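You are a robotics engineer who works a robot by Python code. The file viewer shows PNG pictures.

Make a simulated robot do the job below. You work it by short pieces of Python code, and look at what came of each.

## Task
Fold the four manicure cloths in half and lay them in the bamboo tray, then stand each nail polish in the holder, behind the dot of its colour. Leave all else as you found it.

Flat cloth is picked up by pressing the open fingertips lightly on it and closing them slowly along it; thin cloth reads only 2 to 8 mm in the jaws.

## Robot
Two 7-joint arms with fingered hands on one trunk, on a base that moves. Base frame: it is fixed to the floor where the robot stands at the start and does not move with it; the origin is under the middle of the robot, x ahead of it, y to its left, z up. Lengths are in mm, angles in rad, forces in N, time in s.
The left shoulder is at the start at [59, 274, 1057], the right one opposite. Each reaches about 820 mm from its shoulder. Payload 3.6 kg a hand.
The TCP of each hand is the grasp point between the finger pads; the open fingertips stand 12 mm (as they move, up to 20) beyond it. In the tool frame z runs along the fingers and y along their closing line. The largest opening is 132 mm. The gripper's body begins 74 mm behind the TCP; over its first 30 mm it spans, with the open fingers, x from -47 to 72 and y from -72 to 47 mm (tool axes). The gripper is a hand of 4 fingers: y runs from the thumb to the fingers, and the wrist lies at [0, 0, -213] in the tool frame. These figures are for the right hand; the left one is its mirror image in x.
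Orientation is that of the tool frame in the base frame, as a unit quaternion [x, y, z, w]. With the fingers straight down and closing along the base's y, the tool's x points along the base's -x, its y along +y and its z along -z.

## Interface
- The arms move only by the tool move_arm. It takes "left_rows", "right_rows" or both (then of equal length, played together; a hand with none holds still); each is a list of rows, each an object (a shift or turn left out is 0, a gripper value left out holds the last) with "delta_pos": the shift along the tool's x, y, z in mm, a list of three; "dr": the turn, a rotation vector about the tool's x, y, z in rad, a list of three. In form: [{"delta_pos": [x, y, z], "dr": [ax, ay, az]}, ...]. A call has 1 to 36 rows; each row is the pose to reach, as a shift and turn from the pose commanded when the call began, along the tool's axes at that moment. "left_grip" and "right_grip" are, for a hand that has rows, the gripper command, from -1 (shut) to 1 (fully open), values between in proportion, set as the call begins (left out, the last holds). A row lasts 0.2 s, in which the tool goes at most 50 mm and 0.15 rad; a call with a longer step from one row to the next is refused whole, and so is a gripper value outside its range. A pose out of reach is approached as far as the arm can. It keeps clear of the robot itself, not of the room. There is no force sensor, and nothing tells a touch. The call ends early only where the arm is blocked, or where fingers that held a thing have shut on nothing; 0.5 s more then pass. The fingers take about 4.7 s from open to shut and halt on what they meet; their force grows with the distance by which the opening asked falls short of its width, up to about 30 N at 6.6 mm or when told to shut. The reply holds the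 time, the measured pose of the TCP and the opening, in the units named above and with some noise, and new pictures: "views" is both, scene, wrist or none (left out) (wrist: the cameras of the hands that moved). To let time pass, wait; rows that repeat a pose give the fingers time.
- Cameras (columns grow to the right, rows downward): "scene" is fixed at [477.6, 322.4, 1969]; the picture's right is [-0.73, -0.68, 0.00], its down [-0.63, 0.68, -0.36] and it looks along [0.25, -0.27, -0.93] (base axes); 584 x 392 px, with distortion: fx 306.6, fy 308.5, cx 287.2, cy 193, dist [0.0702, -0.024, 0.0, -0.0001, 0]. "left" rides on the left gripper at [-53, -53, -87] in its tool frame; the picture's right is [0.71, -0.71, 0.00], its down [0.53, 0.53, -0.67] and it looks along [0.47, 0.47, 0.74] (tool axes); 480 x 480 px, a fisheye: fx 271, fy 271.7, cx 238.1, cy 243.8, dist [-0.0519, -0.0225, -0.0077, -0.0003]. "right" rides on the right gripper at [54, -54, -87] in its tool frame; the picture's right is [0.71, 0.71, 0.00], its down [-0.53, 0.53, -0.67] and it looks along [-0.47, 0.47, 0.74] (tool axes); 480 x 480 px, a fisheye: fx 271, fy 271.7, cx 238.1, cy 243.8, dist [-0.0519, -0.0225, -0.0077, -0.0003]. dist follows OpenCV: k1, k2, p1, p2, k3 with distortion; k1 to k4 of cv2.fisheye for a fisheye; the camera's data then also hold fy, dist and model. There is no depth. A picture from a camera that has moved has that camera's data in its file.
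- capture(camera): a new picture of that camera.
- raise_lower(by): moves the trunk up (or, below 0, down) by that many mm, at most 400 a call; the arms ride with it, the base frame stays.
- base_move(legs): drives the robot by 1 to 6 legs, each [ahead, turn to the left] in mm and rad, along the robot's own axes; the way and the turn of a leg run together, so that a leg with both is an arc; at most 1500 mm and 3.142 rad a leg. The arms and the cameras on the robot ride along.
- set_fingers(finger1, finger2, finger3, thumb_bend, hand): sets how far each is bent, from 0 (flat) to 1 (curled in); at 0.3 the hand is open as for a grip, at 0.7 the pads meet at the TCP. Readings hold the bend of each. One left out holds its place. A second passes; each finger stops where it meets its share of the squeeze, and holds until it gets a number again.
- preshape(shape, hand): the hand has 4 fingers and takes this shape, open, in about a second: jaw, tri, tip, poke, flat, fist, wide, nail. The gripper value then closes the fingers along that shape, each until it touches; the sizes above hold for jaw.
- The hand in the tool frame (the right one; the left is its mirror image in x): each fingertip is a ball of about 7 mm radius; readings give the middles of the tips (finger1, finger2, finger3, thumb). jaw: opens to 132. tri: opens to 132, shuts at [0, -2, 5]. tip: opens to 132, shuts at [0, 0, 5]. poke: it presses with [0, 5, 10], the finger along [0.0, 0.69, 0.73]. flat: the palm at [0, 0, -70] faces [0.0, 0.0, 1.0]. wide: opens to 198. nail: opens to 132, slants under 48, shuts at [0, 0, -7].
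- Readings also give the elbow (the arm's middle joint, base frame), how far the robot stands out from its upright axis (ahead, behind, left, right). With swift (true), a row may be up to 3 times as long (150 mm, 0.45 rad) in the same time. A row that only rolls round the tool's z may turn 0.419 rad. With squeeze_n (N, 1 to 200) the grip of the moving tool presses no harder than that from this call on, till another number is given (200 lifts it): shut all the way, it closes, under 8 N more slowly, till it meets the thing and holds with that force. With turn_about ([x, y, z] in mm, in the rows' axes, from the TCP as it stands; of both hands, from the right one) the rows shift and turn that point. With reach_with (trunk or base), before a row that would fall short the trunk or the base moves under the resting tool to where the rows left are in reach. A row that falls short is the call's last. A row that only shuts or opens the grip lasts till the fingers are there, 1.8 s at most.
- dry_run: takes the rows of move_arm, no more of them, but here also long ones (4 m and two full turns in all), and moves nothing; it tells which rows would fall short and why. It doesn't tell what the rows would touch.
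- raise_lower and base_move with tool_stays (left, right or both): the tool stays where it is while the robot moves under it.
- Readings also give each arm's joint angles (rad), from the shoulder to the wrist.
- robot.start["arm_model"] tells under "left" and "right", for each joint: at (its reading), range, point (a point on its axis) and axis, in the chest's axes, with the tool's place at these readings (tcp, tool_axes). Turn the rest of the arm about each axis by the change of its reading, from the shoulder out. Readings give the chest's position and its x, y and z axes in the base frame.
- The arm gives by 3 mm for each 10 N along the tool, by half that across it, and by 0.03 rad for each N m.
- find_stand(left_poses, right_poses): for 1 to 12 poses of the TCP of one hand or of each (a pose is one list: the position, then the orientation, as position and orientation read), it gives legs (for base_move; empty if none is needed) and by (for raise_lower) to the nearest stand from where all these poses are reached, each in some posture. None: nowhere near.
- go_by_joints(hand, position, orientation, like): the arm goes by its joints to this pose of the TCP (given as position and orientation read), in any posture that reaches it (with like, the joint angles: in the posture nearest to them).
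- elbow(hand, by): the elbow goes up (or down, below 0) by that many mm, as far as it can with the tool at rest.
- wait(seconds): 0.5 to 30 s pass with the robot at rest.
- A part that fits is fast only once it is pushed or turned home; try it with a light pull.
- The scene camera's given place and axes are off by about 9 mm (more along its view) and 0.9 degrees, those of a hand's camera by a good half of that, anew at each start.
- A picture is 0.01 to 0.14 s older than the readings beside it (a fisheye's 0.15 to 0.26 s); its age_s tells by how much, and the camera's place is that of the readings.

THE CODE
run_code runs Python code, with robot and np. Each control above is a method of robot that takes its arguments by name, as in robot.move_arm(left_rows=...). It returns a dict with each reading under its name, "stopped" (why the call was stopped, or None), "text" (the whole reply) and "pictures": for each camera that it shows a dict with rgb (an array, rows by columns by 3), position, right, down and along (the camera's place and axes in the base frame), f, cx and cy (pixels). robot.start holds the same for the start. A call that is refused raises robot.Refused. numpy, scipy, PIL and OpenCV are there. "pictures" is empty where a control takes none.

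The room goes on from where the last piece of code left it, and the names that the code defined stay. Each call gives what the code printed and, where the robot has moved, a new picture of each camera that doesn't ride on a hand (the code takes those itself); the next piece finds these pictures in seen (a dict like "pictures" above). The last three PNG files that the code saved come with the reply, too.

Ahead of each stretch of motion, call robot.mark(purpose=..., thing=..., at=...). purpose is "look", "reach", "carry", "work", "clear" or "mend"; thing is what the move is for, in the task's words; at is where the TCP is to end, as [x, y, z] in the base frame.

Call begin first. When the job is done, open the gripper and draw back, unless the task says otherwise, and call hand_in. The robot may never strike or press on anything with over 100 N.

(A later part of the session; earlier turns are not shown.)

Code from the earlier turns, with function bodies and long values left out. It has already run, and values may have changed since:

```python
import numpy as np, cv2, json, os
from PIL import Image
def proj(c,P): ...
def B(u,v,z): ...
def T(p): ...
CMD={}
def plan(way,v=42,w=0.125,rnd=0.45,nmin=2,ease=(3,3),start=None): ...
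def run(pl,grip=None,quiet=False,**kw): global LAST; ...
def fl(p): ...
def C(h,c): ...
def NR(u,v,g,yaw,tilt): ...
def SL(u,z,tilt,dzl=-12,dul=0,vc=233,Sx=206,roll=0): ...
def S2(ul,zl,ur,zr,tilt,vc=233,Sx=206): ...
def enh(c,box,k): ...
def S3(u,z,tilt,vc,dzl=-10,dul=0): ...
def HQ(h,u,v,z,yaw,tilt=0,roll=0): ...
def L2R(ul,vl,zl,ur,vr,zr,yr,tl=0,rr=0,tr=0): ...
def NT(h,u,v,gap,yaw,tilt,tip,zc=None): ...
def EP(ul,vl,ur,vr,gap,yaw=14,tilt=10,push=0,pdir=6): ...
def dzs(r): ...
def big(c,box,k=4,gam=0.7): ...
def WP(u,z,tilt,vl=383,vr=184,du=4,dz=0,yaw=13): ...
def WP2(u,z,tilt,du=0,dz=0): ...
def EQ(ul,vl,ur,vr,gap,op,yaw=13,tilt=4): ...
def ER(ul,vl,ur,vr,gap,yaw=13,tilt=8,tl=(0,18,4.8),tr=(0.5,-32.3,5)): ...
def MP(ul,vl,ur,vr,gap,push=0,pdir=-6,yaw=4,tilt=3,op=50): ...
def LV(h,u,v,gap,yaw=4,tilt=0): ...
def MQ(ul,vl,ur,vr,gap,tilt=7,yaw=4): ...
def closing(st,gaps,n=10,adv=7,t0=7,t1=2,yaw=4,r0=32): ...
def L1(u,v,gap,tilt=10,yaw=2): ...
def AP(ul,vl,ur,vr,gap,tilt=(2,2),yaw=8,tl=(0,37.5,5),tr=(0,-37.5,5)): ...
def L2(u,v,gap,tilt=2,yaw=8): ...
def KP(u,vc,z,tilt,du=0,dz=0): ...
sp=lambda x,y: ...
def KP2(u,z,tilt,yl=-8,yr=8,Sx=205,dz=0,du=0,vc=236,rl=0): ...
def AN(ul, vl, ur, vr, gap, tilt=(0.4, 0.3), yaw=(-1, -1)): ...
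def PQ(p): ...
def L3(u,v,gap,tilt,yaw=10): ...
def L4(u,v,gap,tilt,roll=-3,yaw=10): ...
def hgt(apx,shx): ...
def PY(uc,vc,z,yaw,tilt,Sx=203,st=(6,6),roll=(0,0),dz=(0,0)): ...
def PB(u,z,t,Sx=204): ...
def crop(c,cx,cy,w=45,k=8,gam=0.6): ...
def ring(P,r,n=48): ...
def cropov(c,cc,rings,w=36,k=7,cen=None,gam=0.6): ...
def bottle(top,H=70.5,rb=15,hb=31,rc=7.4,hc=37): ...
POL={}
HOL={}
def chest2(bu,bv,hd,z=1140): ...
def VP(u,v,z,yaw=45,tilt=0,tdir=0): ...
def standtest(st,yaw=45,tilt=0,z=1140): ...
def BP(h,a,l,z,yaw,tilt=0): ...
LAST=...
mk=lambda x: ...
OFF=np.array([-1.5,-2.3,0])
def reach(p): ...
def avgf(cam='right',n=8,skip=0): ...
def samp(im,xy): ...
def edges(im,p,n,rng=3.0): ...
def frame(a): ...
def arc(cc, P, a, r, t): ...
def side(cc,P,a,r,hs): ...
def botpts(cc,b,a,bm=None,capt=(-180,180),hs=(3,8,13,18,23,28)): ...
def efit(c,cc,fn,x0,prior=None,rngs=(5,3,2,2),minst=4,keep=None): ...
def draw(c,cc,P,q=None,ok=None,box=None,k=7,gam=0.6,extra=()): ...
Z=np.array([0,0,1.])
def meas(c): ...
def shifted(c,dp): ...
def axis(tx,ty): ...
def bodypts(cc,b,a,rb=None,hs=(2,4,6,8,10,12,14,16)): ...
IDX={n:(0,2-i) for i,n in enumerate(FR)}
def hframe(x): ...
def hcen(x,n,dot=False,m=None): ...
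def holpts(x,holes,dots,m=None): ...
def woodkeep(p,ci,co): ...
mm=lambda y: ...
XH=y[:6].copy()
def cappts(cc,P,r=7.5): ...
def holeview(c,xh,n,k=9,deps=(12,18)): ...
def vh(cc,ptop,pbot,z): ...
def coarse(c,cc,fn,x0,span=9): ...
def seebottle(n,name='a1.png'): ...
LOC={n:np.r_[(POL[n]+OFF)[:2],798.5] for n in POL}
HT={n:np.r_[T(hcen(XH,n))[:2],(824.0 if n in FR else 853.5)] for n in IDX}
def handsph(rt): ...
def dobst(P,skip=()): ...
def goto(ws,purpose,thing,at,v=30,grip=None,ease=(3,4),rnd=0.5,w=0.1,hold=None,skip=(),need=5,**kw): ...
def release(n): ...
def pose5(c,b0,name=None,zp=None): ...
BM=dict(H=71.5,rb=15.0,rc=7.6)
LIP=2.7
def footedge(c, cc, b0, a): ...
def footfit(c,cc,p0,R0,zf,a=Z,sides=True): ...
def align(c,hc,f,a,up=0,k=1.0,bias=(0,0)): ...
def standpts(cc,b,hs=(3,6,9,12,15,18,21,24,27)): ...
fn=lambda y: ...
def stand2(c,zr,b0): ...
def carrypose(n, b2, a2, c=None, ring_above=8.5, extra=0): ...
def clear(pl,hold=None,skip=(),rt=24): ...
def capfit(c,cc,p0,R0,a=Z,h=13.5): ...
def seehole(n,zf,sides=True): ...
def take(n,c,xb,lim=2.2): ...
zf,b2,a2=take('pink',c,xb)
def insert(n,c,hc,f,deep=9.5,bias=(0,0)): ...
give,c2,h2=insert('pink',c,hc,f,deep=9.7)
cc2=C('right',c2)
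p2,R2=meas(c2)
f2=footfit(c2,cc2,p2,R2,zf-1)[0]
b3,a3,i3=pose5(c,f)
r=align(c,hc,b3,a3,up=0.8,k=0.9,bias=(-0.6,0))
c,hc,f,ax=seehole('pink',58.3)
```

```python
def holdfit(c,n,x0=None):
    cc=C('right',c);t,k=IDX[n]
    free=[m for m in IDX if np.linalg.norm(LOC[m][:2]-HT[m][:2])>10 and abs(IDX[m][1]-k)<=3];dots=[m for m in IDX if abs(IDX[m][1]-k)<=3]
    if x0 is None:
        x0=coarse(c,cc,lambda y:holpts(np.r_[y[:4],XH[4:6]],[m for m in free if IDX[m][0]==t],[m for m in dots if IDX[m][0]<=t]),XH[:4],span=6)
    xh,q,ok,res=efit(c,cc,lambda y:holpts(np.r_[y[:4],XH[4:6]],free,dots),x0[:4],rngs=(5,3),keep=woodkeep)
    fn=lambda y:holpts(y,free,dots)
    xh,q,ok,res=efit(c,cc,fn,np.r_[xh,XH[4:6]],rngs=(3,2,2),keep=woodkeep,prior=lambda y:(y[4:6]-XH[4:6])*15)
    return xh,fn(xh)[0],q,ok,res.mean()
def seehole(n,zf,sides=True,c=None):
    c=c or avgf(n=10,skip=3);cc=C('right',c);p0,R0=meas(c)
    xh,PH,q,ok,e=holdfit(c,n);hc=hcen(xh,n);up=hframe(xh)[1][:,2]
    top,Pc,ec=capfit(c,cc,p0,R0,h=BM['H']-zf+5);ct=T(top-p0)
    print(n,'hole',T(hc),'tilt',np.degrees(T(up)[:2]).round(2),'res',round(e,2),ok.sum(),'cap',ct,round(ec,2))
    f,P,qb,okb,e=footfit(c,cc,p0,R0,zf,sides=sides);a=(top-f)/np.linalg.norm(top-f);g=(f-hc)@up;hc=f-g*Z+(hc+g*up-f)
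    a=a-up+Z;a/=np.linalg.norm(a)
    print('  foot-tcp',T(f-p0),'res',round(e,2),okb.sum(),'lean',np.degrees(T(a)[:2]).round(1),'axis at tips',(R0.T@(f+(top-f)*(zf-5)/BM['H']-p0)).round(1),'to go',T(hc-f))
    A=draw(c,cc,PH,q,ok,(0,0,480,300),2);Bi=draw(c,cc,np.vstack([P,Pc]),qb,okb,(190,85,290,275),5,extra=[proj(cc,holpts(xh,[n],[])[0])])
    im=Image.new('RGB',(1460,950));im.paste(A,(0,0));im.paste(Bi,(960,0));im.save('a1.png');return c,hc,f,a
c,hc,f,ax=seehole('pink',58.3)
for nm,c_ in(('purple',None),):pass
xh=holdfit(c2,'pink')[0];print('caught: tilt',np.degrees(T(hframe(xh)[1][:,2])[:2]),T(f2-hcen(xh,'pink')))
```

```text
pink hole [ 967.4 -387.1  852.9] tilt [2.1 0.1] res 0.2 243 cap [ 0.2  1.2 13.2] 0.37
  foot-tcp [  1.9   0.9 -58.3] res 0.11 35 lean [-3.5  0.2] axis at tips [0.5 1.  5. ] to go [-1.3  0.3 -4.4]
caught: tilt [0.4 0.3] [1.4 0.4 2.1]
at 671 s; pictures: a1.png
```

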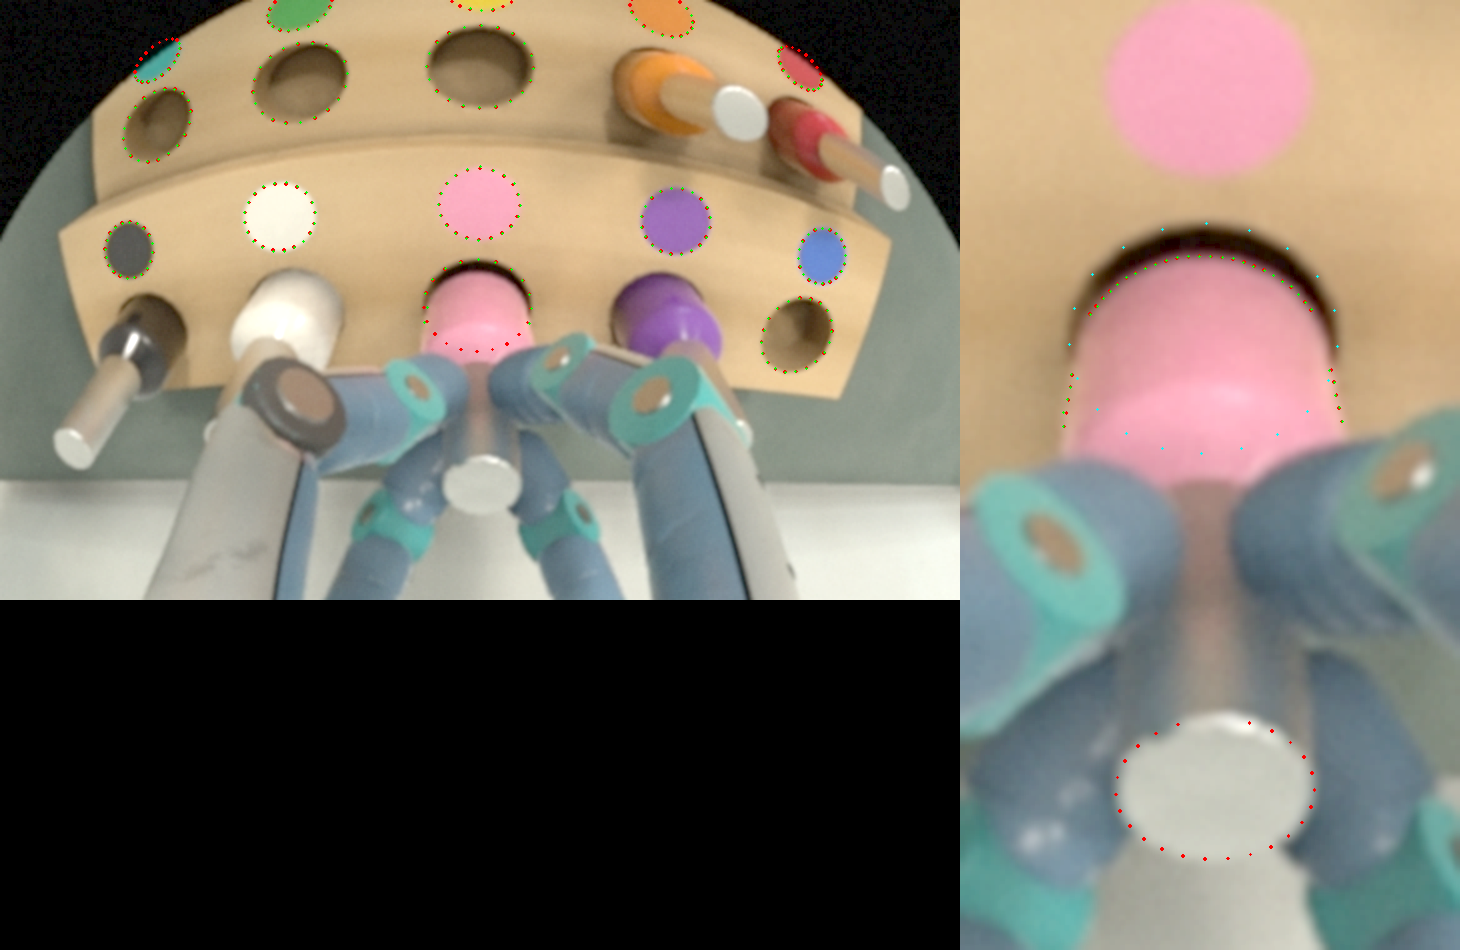

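```python
print(robot.capture(camera='right')['pictures']['right'].get('age_s'))
def settle():
    global LAST
    LAST=robot.wait(seconds=0.5);return LAST
settle();print(LAST['time_s'])
c,hc,f,ax=seehole('pink',58.3)
```

```text
0.246
671.9
pink hole [ 968.6 -386.9  852.5] tilt [0.4 0.3] res 0.21 251 cap [ 0.6  1.3 13.2] 0.32
  foot-tcp [  1.2   0.8 -58.3] res 0.13 35 lean [-0.9  0.1] axis at tips [0.5 1.1 5. ] to go [ 0.4  0.5 -4.8]
at 672 s; pictures: scene, a1.png
```

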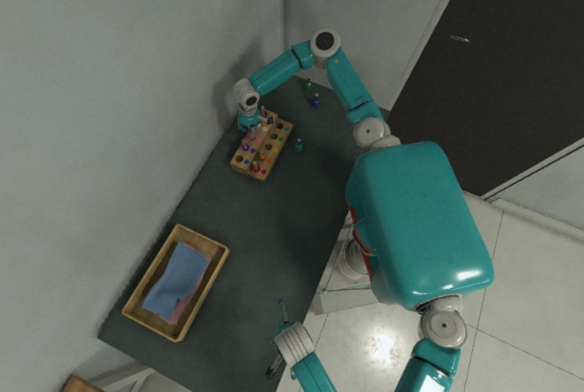

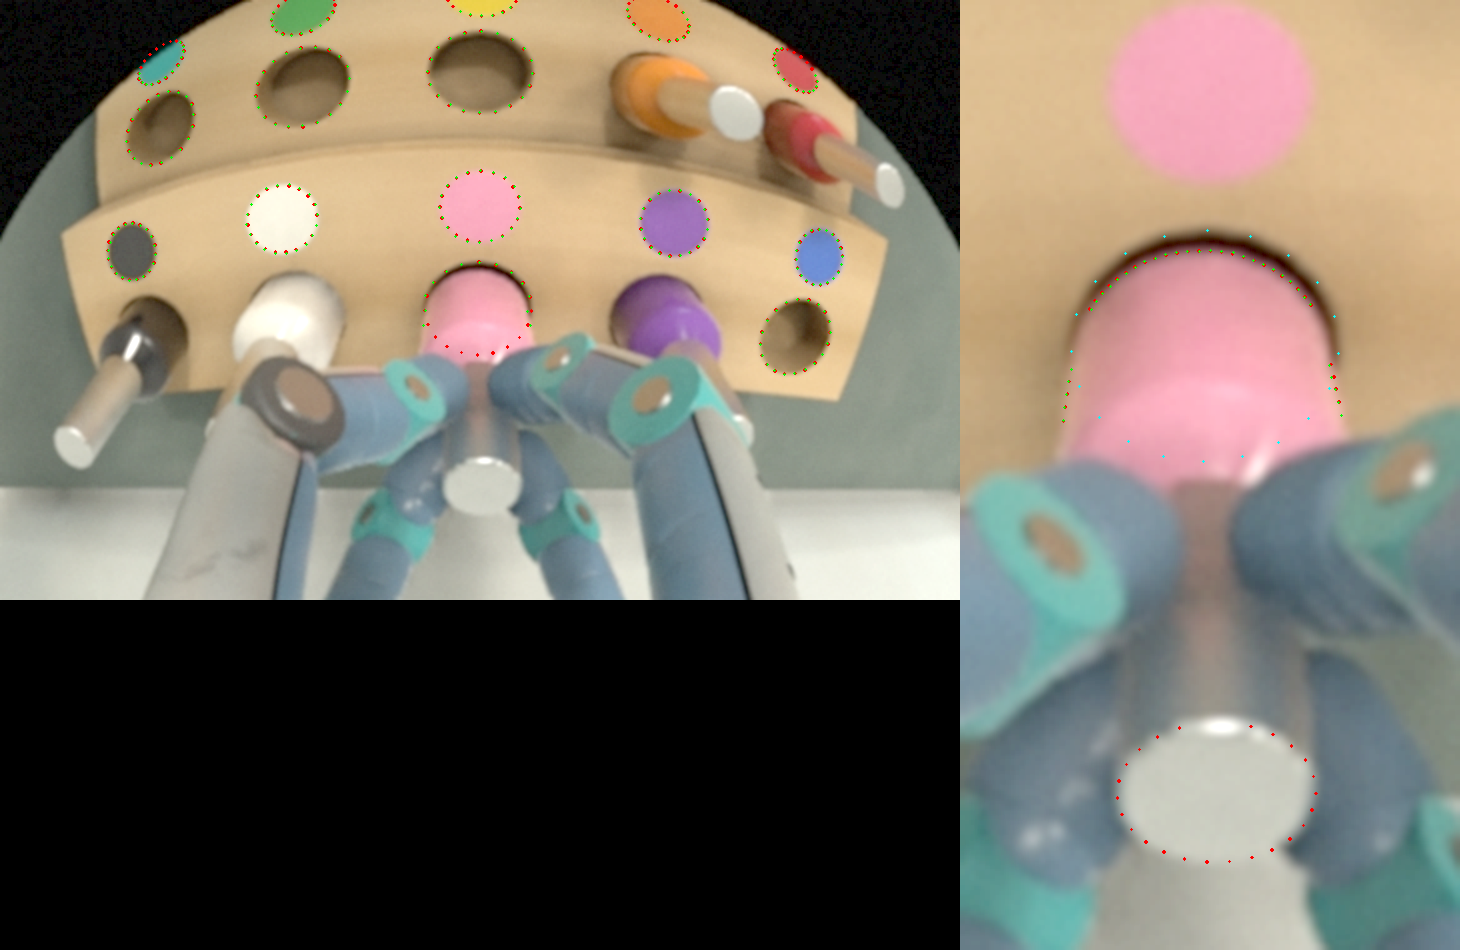

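```python
def insert(n,c,hc,f,deep=11.3,bias=(-0.3,0)):
    d=hc-f;g=-d[2];d[2]=0;d=d+B(bias[0],bias[1],0)
    z0=dzs(LAST)['right'];pc,Rc=CMD['right']
    zs=([max(g-7,0)] if g>6.5 else [])+[max(g-4.3,0),g-1,g+1.3]
    assert clear({'right':[(pc+d-Z*(g+deep),Rc)]},n,('front','back'))>5
    r=run({'right':[(pc+d-Z*z_,Rc) for z_ in zs]},quiet=True);give=dzs(r)['right']-z0
    if give>1.8: print('caught at the mouth',give);return give,None,None
    r=run({'right':[(pc+d-Z*z_,Rc) for z_ in(g+7,g+deep)]},quiet=True);give=dzs(r)['right']-z0
    c2=avgf(n=4,skip=1);print('give',round(give,1))
    Image.fromarray(np.hstack([big(c,(190,75,290,275),4,0.7),big(c2,(190,75,290,275),4,0.7)])).save('a2.png');return give,c2,None
robot.mark(purpose='carry',thing='pink nail polish',at=(CMD['right'][0]-Z*16).tolist())
give,c2,_=insert('pink',c,hc,f)
```

```text
clearance {'white': 21.0, 'purple': 23.8, 'orange': 49.5, 'black': 67.8}
  note: ["right joints allow a turn about the tool's z of: [2.793, -3.142]"]
  note: ["right joints allow a turn about the tool's z of: [2.793, -3.142]"]
give 0.6
at 673 s; pictures: scene, a2.png
```

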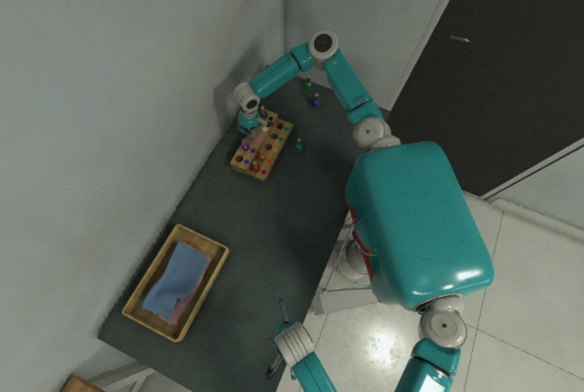

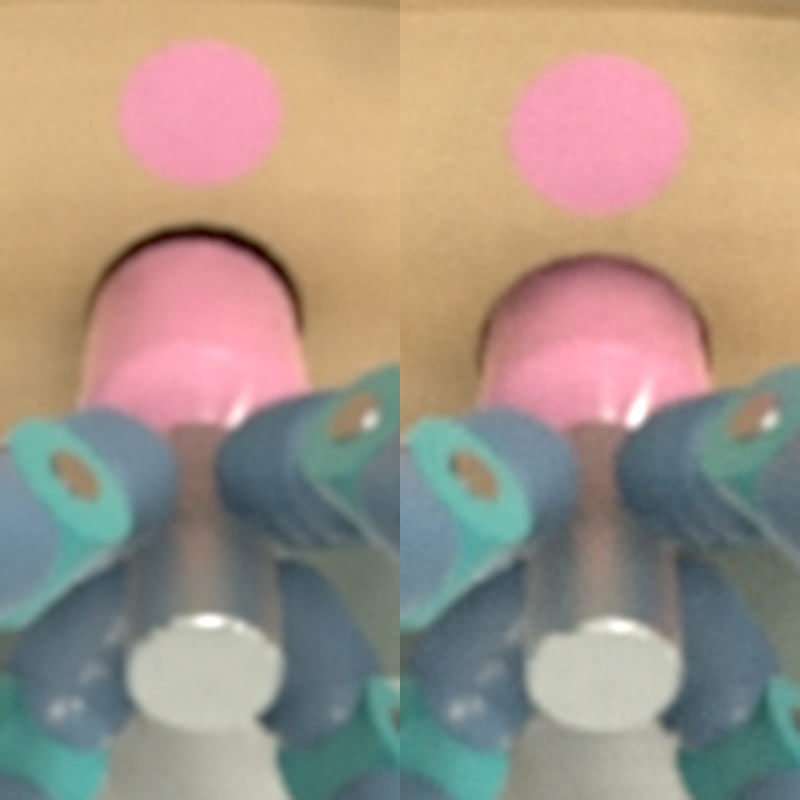

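```python
print(POL,OFF,HOL,HT,LOC,IDX,LIP)
print(T(CMD['right'][0]))
```

```text
{'yellow': array([1006.7, -739.6,  871.5]), 'green': array([ 867.2, -748.1,  871.5]), 'pink': array([1043.5, -657.2,  871.5]), 'blue': array([ 801.3, -681.7,  871.5]), 'white': array([1062. , -366.3,  871.5]), 'red': array([1058.7, -260.8,  871.5]), 'purple': array([1004.1, -154.5,  871.5]), 'teal': array([ 779.1, -444.8,  871.5]), 'black': array([ 843.5, -103. ,  871.5]), 'orange': array([932. , -33.6, 871.5])} [-1.5 -2.3  0. ] {'red': array([ 895.8, -272.1,  825. ]), 'orange': array([ 896.3, -329.3,  825. ]), 'yellow': array([ 896.4, -385.7,  825. ]), 'green': array([ 896.1, -442.9,  825. ]), 'teal': array([ 895.7, -499.7,  825. ]), 'blue': array([ 971.9, -273.7,  854. ]), 'purple': array([ 971.4, -330.5,  854. ]), 'pink': array([ 972. , -386.7,  854. ]), 'white': array([ 971.2, -443.2,  854. ]), 'black': array([ 970.9, -499. ,  854. ])} {'red': array([ 894.4, -273.3,  824. ]), 'orange': array([ 894.1, -330.3,  824. ]), 'yellow': array([ 893.8, -387.3,  824. ]), 'green': array([ 893.5, -444.3,  824. ]), 'teal': array([ 893.2, -501.3,  824. ]), 'blue': array([ 970.3, -273.6,  853.5]), 'purple': array([ 970. , -330.6,  853.5]), 'pink': array([ 969.7, -387.6,  853.5]), 'white': array([ 969.4, -444.6,  853.5]), 'black': array([ 969.1, -501.6,  853.5])} {'yellow': array([1005.2, -741.9,  798.5]), 'green': array([ 865.7, -750.4,  798.5]), 'pink': array([1042. , -659.5,  798.5]), 'blue': array([ 799.8, -684. ,  798.5]), 'white': array([ 969.4, -444.6,  840. ]), 'red': array([ 894.4, -273.3,  810.5]), 'purple': array([ 970. , -330.6,  840. ]), 'teal': array([ 777.6, -447.1,  798.5]), 'black': array([ 969.1, -501.6,  840. ]), 'orange': array([ 894.1, -330.3,  810.5])} {'red': (0, 2), 'orange': (0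, 1), 'yellow': (0, 0), 'green': (0, -1), 'teal': (0, -2), 'blue': (1, 2), 'purple': (1, 1), 'pink': (1, 0), 'white': (1, -1), 'black': (1, -2)} 2.7
[ 967.1 -389.2  900.2]
at 673 s; pictures: none, as the robot has not moved
```

```python
r=release('pink');print(r['right_gripper_width'],dzs(r))
n='yellow';a=T(CMD['right'][0]);Rc=CMD['right'][1];b_=POL[n]+OFF
goto([(B(a[0],a[1],952),Rc), VP(985,-580,955), VP(b_[0],b_[1],925), VP(b_[0],b_[1],898)],'reach',n+' nail polish',B(b_[0],b_[1],864),v=30,need=3)
settle(); c,xb=seebottle(n)
```

```text
note: ["right joints allow a turn about the tool's z of: [2.793, -3.142]"]
33.0 {'left': -0.3, 'right': -0.44}
clearance {'pink': 6.1, 'yellow': 19.0, 'white': 20.9, 'purple': 23.1}
dry 17 ok
  note: ["right joints allow a turn about the tool's z of: [4.189, -1.745]"]
t 678.5 None w 33.3 {'left': -0.3, 'right': -0.7} elb [ 748.6 -621.7 1173.8]
yellow foot [1002.2 -744.1  804.1] res 0.31 57 tcp [1004.8 -739.9  897. ] off [ -2.6  -4.2 -92.8]
at 679 s; pictures: scene, a1.png
```

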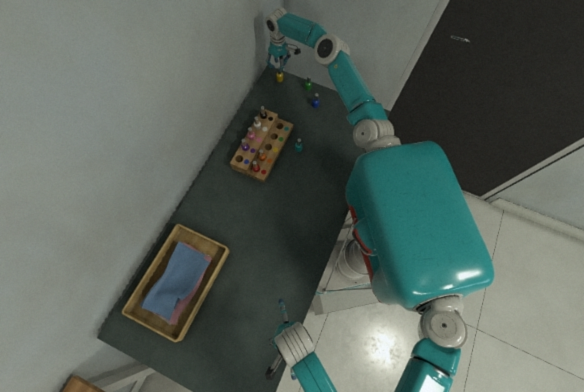

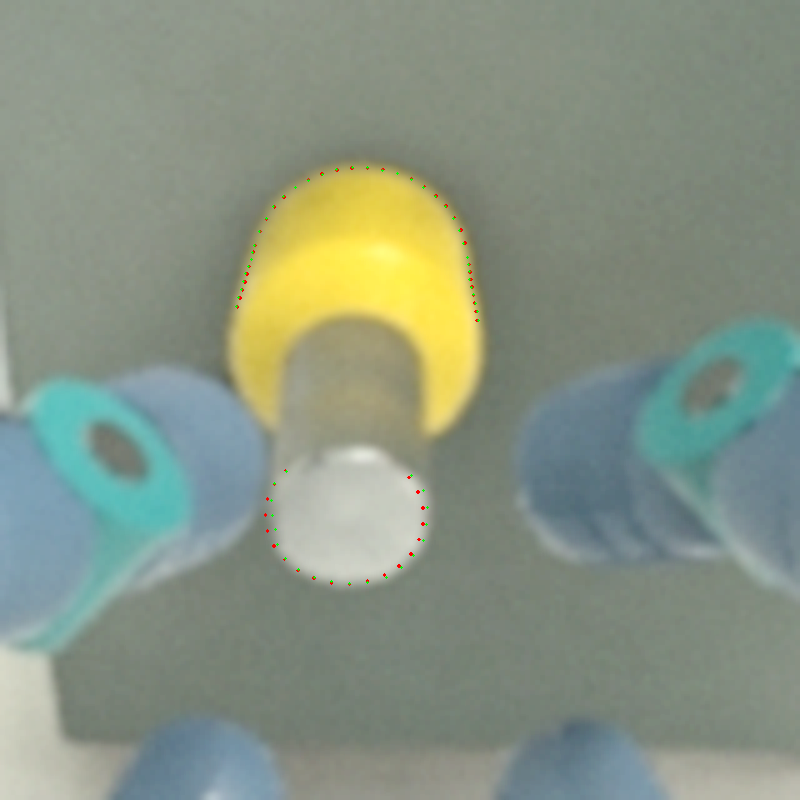

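```python
zf,b2,a2=take(n,c,xb);HANG=zf+LIP;GP=meas(avgf(n=4))[0];print(zf,T(b2),np.degrees(T(a2)[:2]),T(GP))
```

```text
note: ["right joints allow a turn about the tool's z of: [4.189, -1.745]"]
before closing: foot-tcp [  0.9   1.1 -66.5] axis in tool [0.2 1.4 5. ] 0.47
  note: ["right joints allow a turn about the tool's z of: [4.189, -1.745]"]
grip 7.0 [[12.5, -0.7, 4.5], [0.6, 13.1, 7.1], [-12.2, 0.8, 5.8], [0.8, -11.2, 5.7]] {'left': -0.3, 'right': -0.67}
foot-tcp [  1.6   0.8 -66.6] lean deg [1.4 1.1] res 0.48 grasp pt [-0.8  3.6  9.6]
66.56803711508496 [1003.5 -743.8  801.4] [1.4 1.1] [1001.9 -744.6  867.9]
at 682 s; pictures: scene, a2.png
```

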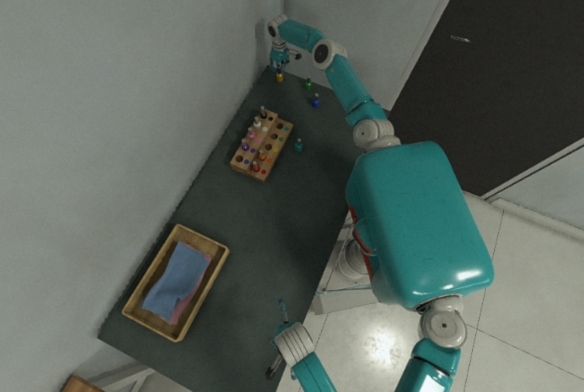

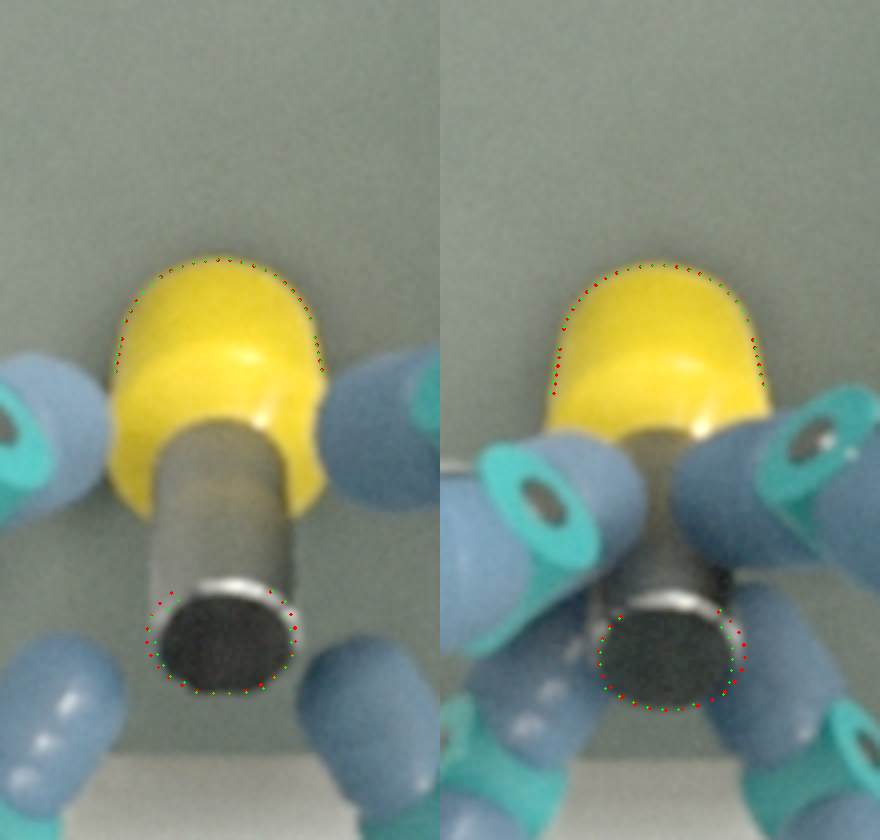

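```python
tg=carrypose(n,b2,a2,extra=-1); a=T(CMD['right'][0]);Rc=CMD['right'][1];print(T(tg[0]))
goto([(B(a[0],a[1],915),Rc),(B(893,-570,932),tg[1]),(tg[0]+Z*30,tg[1]),tg],'carry',n+' nail polish',tg[0]-Z*19,hold=n,v=28,need=3.5)
settle(); c,hc,f,ax=seehole(n,zf)
```

```text
[ 890.5 -390.7  898.9]
clearance {'front': 5.6, 'back': 9.5, 'orange': 30.6, 'white': 36.0}
dry 19 ok
  note: ["right joints allow a turn about the tool's z of: [2.618, -3.316]"]
t 685.9 None w 6.4 {'left': -0.3, 'right': -0.28} elb [ 738.9 -623.  1213.8]
yellow hole [ 893.6 -386.3  824.2] tilt [0.3 0.3] res 0.17 207 cap [1.7 1.9 4.9] 0.36
  foot-tcp [  2.7   0.9 -66.6] res 0.16 35 lean [-1.1  0.6] axis at tips [-0.1  2.4  5.1] to go [ 0.8  1.6 -7.2]
at 686 s; pictures: scene, a1.png
```

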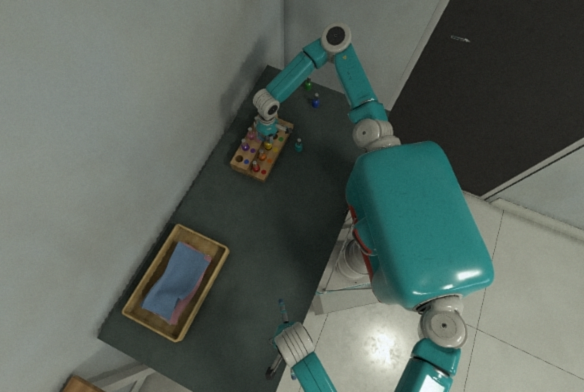

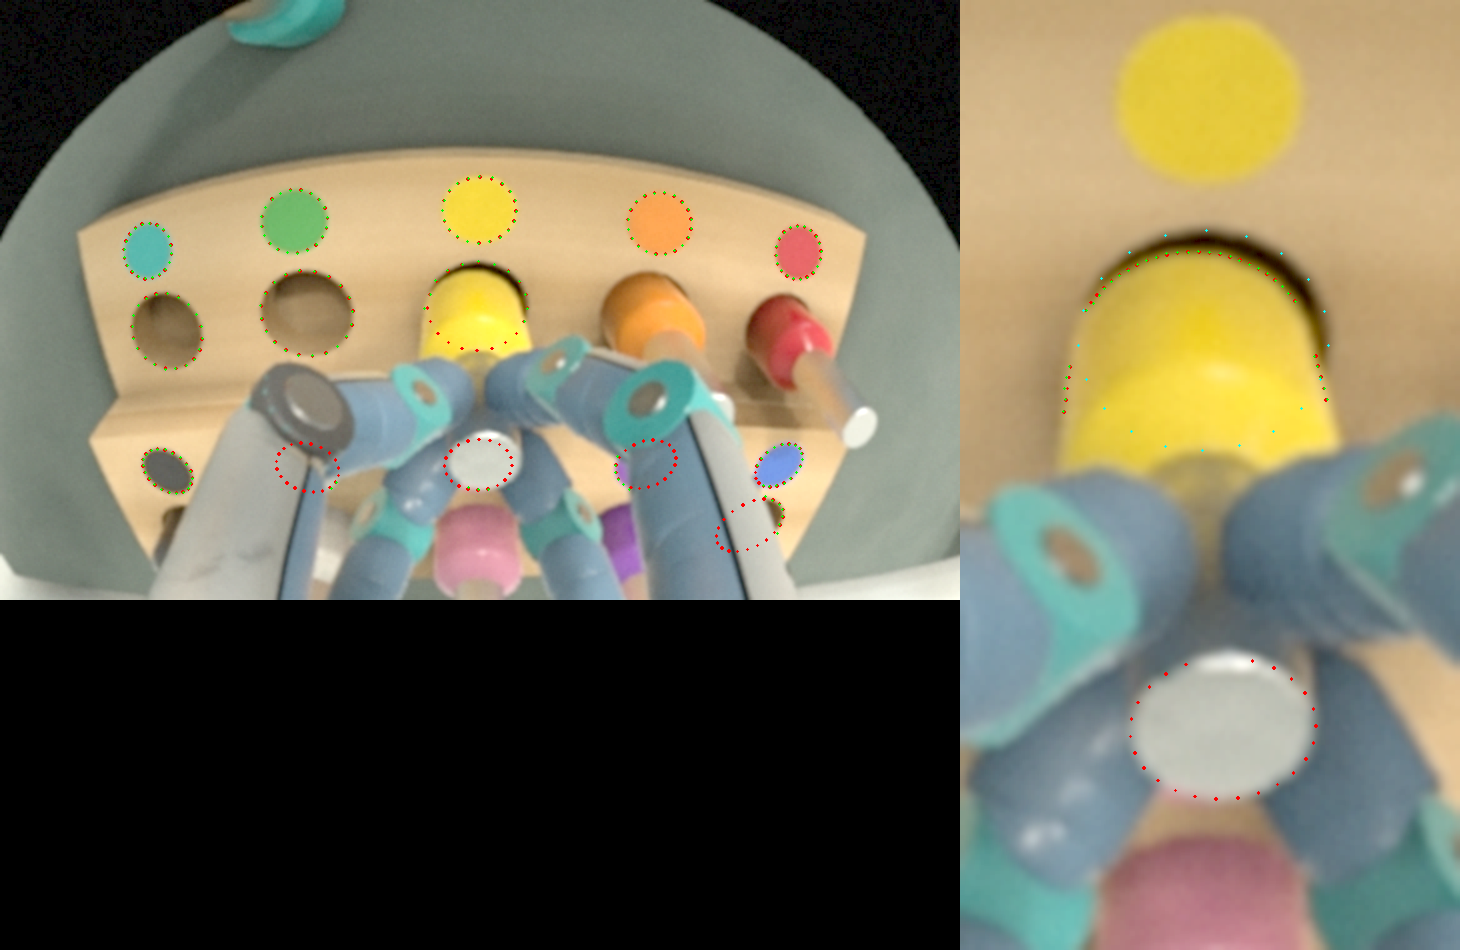

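```python
align(c,hc,f,ax,up=-2.5,k=0.7,bias=(-0.3,0)); settle(); c,hc,f,ax=seehole(n,zf)
```

```text
note: ["right joints allow a turn about the tool's z of: [2.618, -3.316]"]
yellow hole [ 893.7 -386.2  824.3] tilt [0.3 0.3] res 0.19 206 cap [1.9 1.8 4.9] 0.34
  foot-tcp [  1.8   1.1 -66.6] res 0.11 35 lean [-0.2  0.3] axis at tips [-0.2  2.4  5.1] to go [ 0.3  0.3 -4.7]
at 688 s; pictures: scene, a1.png
```

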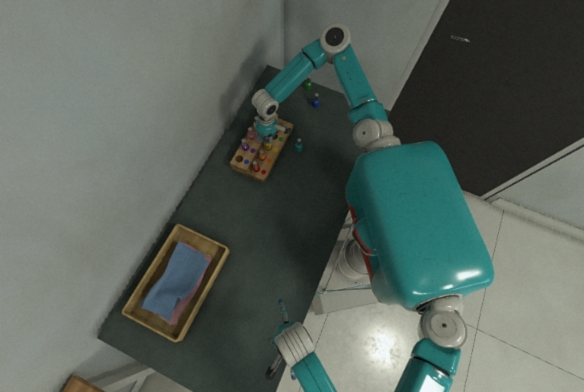

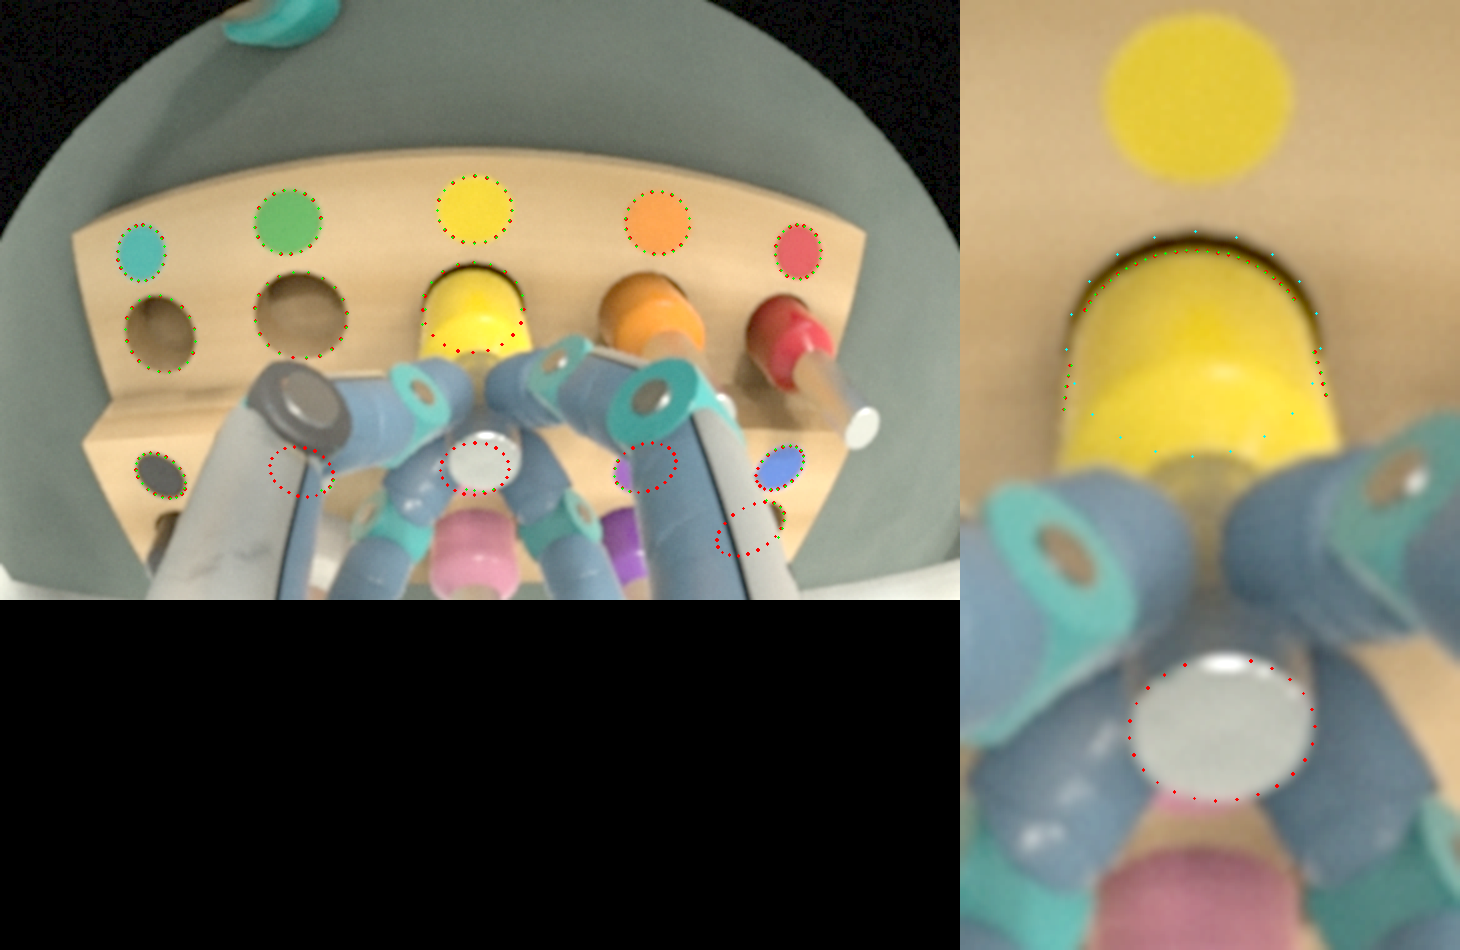

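```python
give,c2,_=insert(n,c,hc,f);print(give,T(CMD['right'][0]))
```

```text
clearance {'orange': 27.6, 'white': 31.8, 'purple': 34.8, 'pink': 34.9}
  note: ["right joints allow a turn about the tool's z of: [2.618, -3.316]"]
  note: ["right joints allow a turn about the tool's z of: [2.618, -3.316]"]
give 0.6
0.59 [ 891.9 -389.3  880.4]
at 690 s; pictures: scene, a2.png
```

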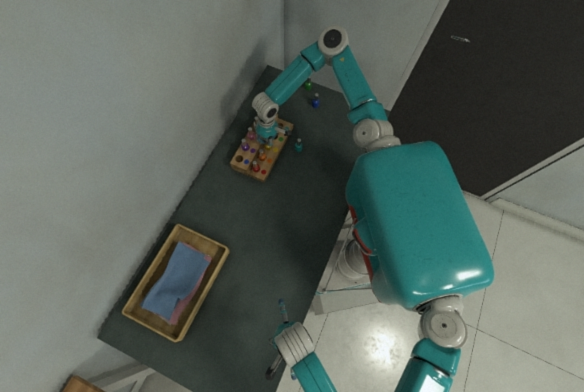

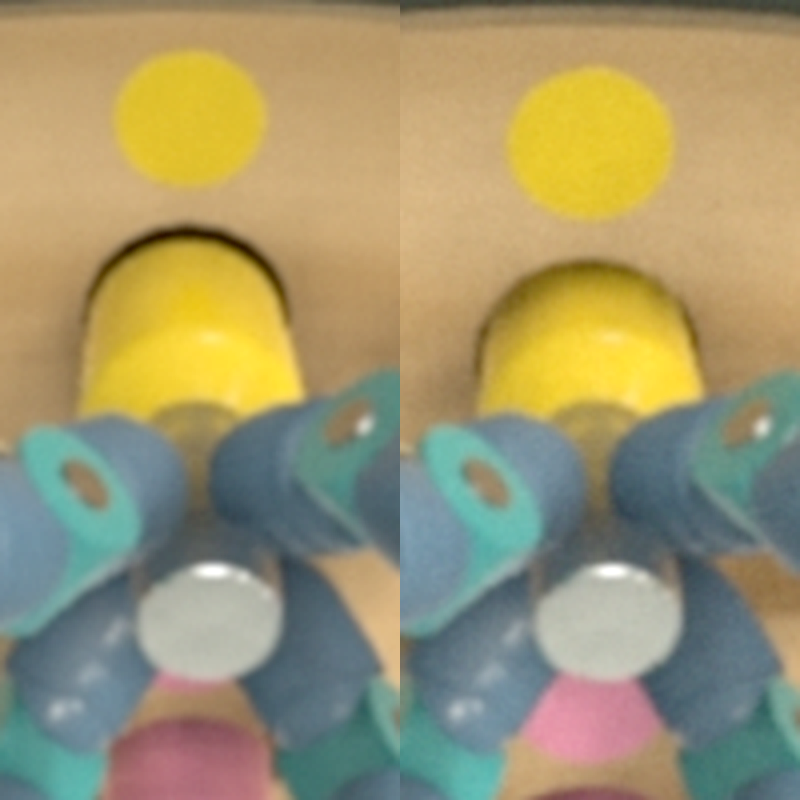

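```python
r=release('yellow');print(r['right_gripper_width'],dzs(r))
n='green';a=T(CMD['right'][0]);Rc=CMD['right'][1];b_=POL[n]+OFF
goto([(B(a[0],a[1],925),Rc), VP(880,-570,930), VP(b_[0]-1.5,b_[1]-2,922), VP(b_[0]-1.5,b_[1]-2,898)],'reach',n+' nail polish',B(b_[0],b_[1],864),v=30,need=3)
settle(); c,xb=seebottle(n)
```

```text
note: ["right joints allow a turn about the tool's z of: [2.618, -3.316]"]
34.2 {'left': -0.3, 'right': -0.01}
clearance {'yellow': 6.4, 'green': 17.6, 'back': 19.4, 'white': 22.9}
dry 17 ok
  note: ["right joints allow a turn about the tool's z of: [4.363, -1.92]"]
t 694.9 None w 34.6 {'left': -0.2, 'right': -0.3} elb [ 646.3 -662.6 1280. ]
green foot [ 863.1 -754.7  803. ] res 0.33 57 tcp [ 863.8 -751.3  897.1] off [ -0.7  -3.4 -94.1]
at 695 s; pictures: scene, a1.png
```

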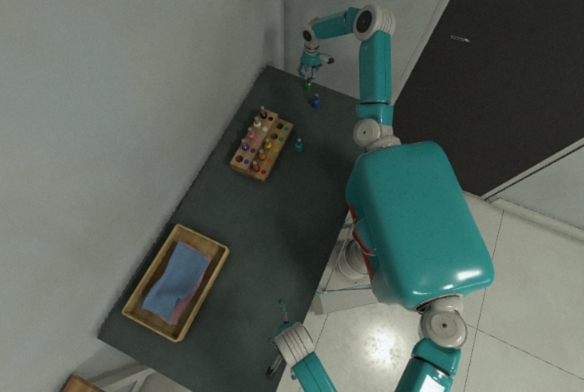

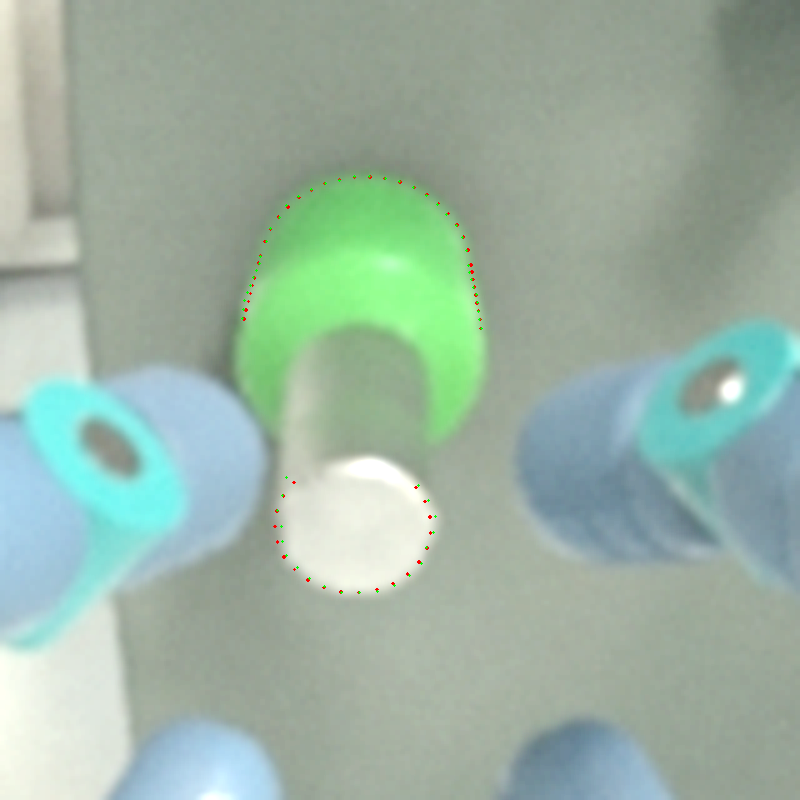

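```python
zf,b2,a2=take(n,c,xb);HANG=zf+LIP;GP=meas(avgf(n=4))[0];print(zf,T(b2),np.degrees(T(a2)[:2]),T(GP))
```

```text
note: ["right joints allow a turn about the tool's z of: [4.363, -1.92]"]
before closing: foot-tcp [ -0.3  -0.4 -64.5] axis in tool [-0.1 -0.5  5. ] 0.42
  note: ["right joints allow a turn about the tool's z of: [4.363, -1.92]"]
grip 10.6 [[11.4, 0.3, 4.8], [-0.3, 12.9, 5.0], [-13.9, -0.6, 4.7], [0.0, -11.5, 4.8]] {'left': -0.2, 'right': -1.02}
foot-tcp [  0.9  -1.1 -63.6] lean deg [1.6 0.6] res 0.2 grasp pt [-2.   1.4  6.6]
63.556476859884356 [ 863.6 -755.4  802.7] [1.6 0.6] [ 862.7 -754.3  866.3]
at 698 s; pictures: scene, a2.png
```

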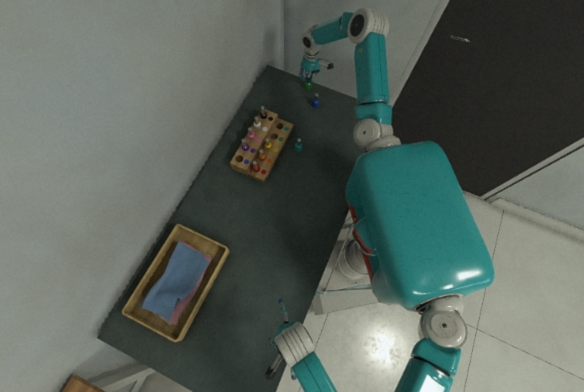

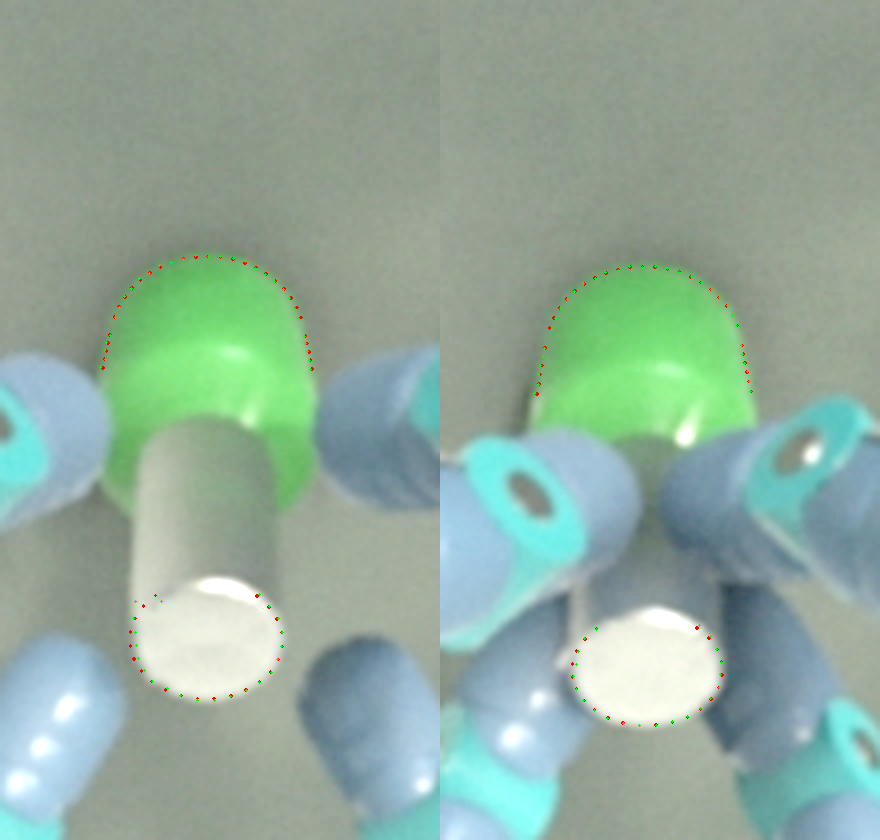

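```python
tg=carrypose(n,b2,a2,extra=-1.5); tg=(tg[0]+B(0.3,1.0,0),tg[1]); a=T(CMD['right'][0]);Rc=CMD['right'][1];print(T(tg[0]))
goto([(B(a[0],a[1],912),Rc),(B(885,-600,930),tg[1]),(tg[0]+Z*30,tg[1]),tg],'carry',n+' nail polish',tg[0]-Z*19,hold=n,v=28,need=3.5)
settle(); c,hc,f,ax=seehole(n,zf)
```

```text
[ 891.2 -444.2  895.4]
clearance {'front': 5.2, 'back': 11.8, 'yellow': 27.0, 'black': 35.8}
dry 16 ok
  note: ["right joints allow a turn about the tool's z of: [2.793, -3.142]"]
t 701.7 None w 10.2 {'left': -0.3, 'right': -0.52} elb [ 712.3 -637.8 1240.9]
green hole [ 893.  -442.4  824.7] tilt [0.4 0.3] res 0.2 203 cap [ 2.2 -0.2  7.9] 0.28
  foot-tcp [  2.4  -0.5 -63.6] res 0.14 35 lean [-0.5 -0.1] axis at tips [-1.7  1.3  5. ] to go [-0.2  0.5 -6.5]
at 702 s; pictures: scene, a1.png
```

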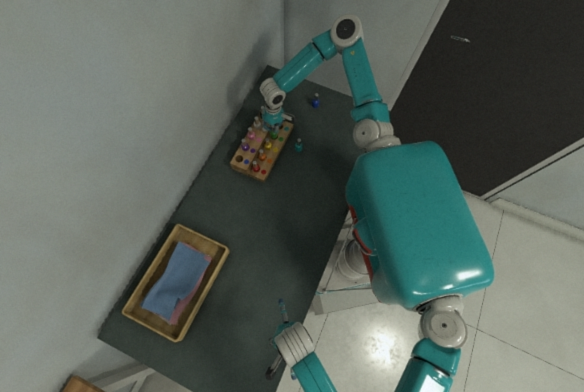

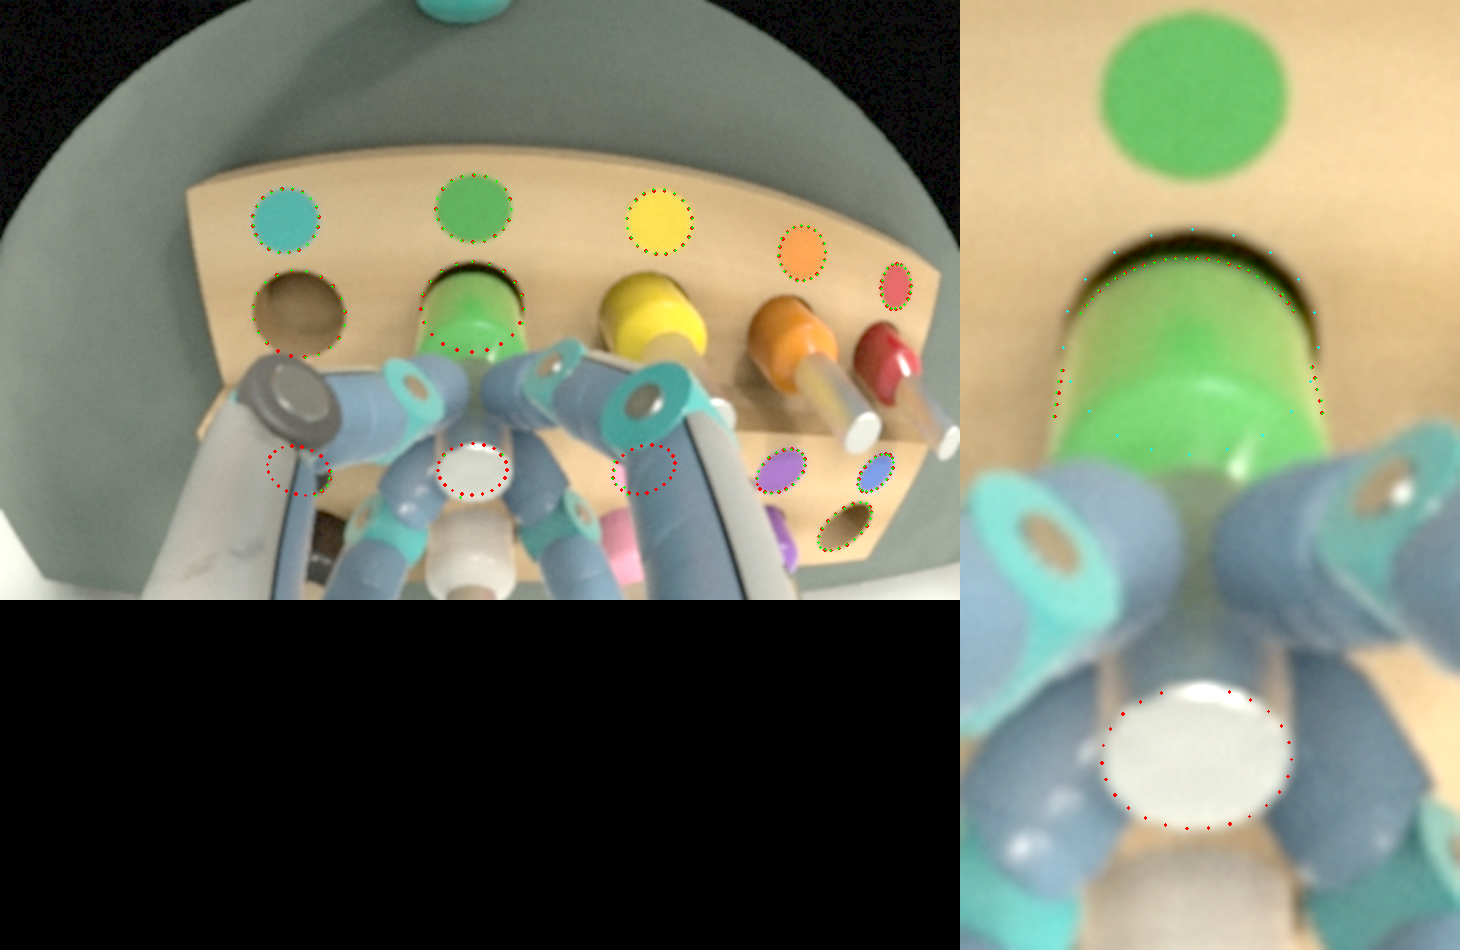

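```python
give,c2,_=insert(n,c,hc,f);print(give,T(CMD['right'][0]))
```

```text
clearance {'yellow': 23.9, 'black': 34.3, 'pink': 34.5, 'white': 37.2}
  note: ["right joints allow a turn about the tool's z of: [2.793, -3.142]"]
  note: ["right joints allow a turn about the tool's z of: [2.793, -3.142]"]
give -0.1
-0.14000000000000007 [ 890.6 -443.7  877.7]
at 704 s; pictures: scene, a2.png
```

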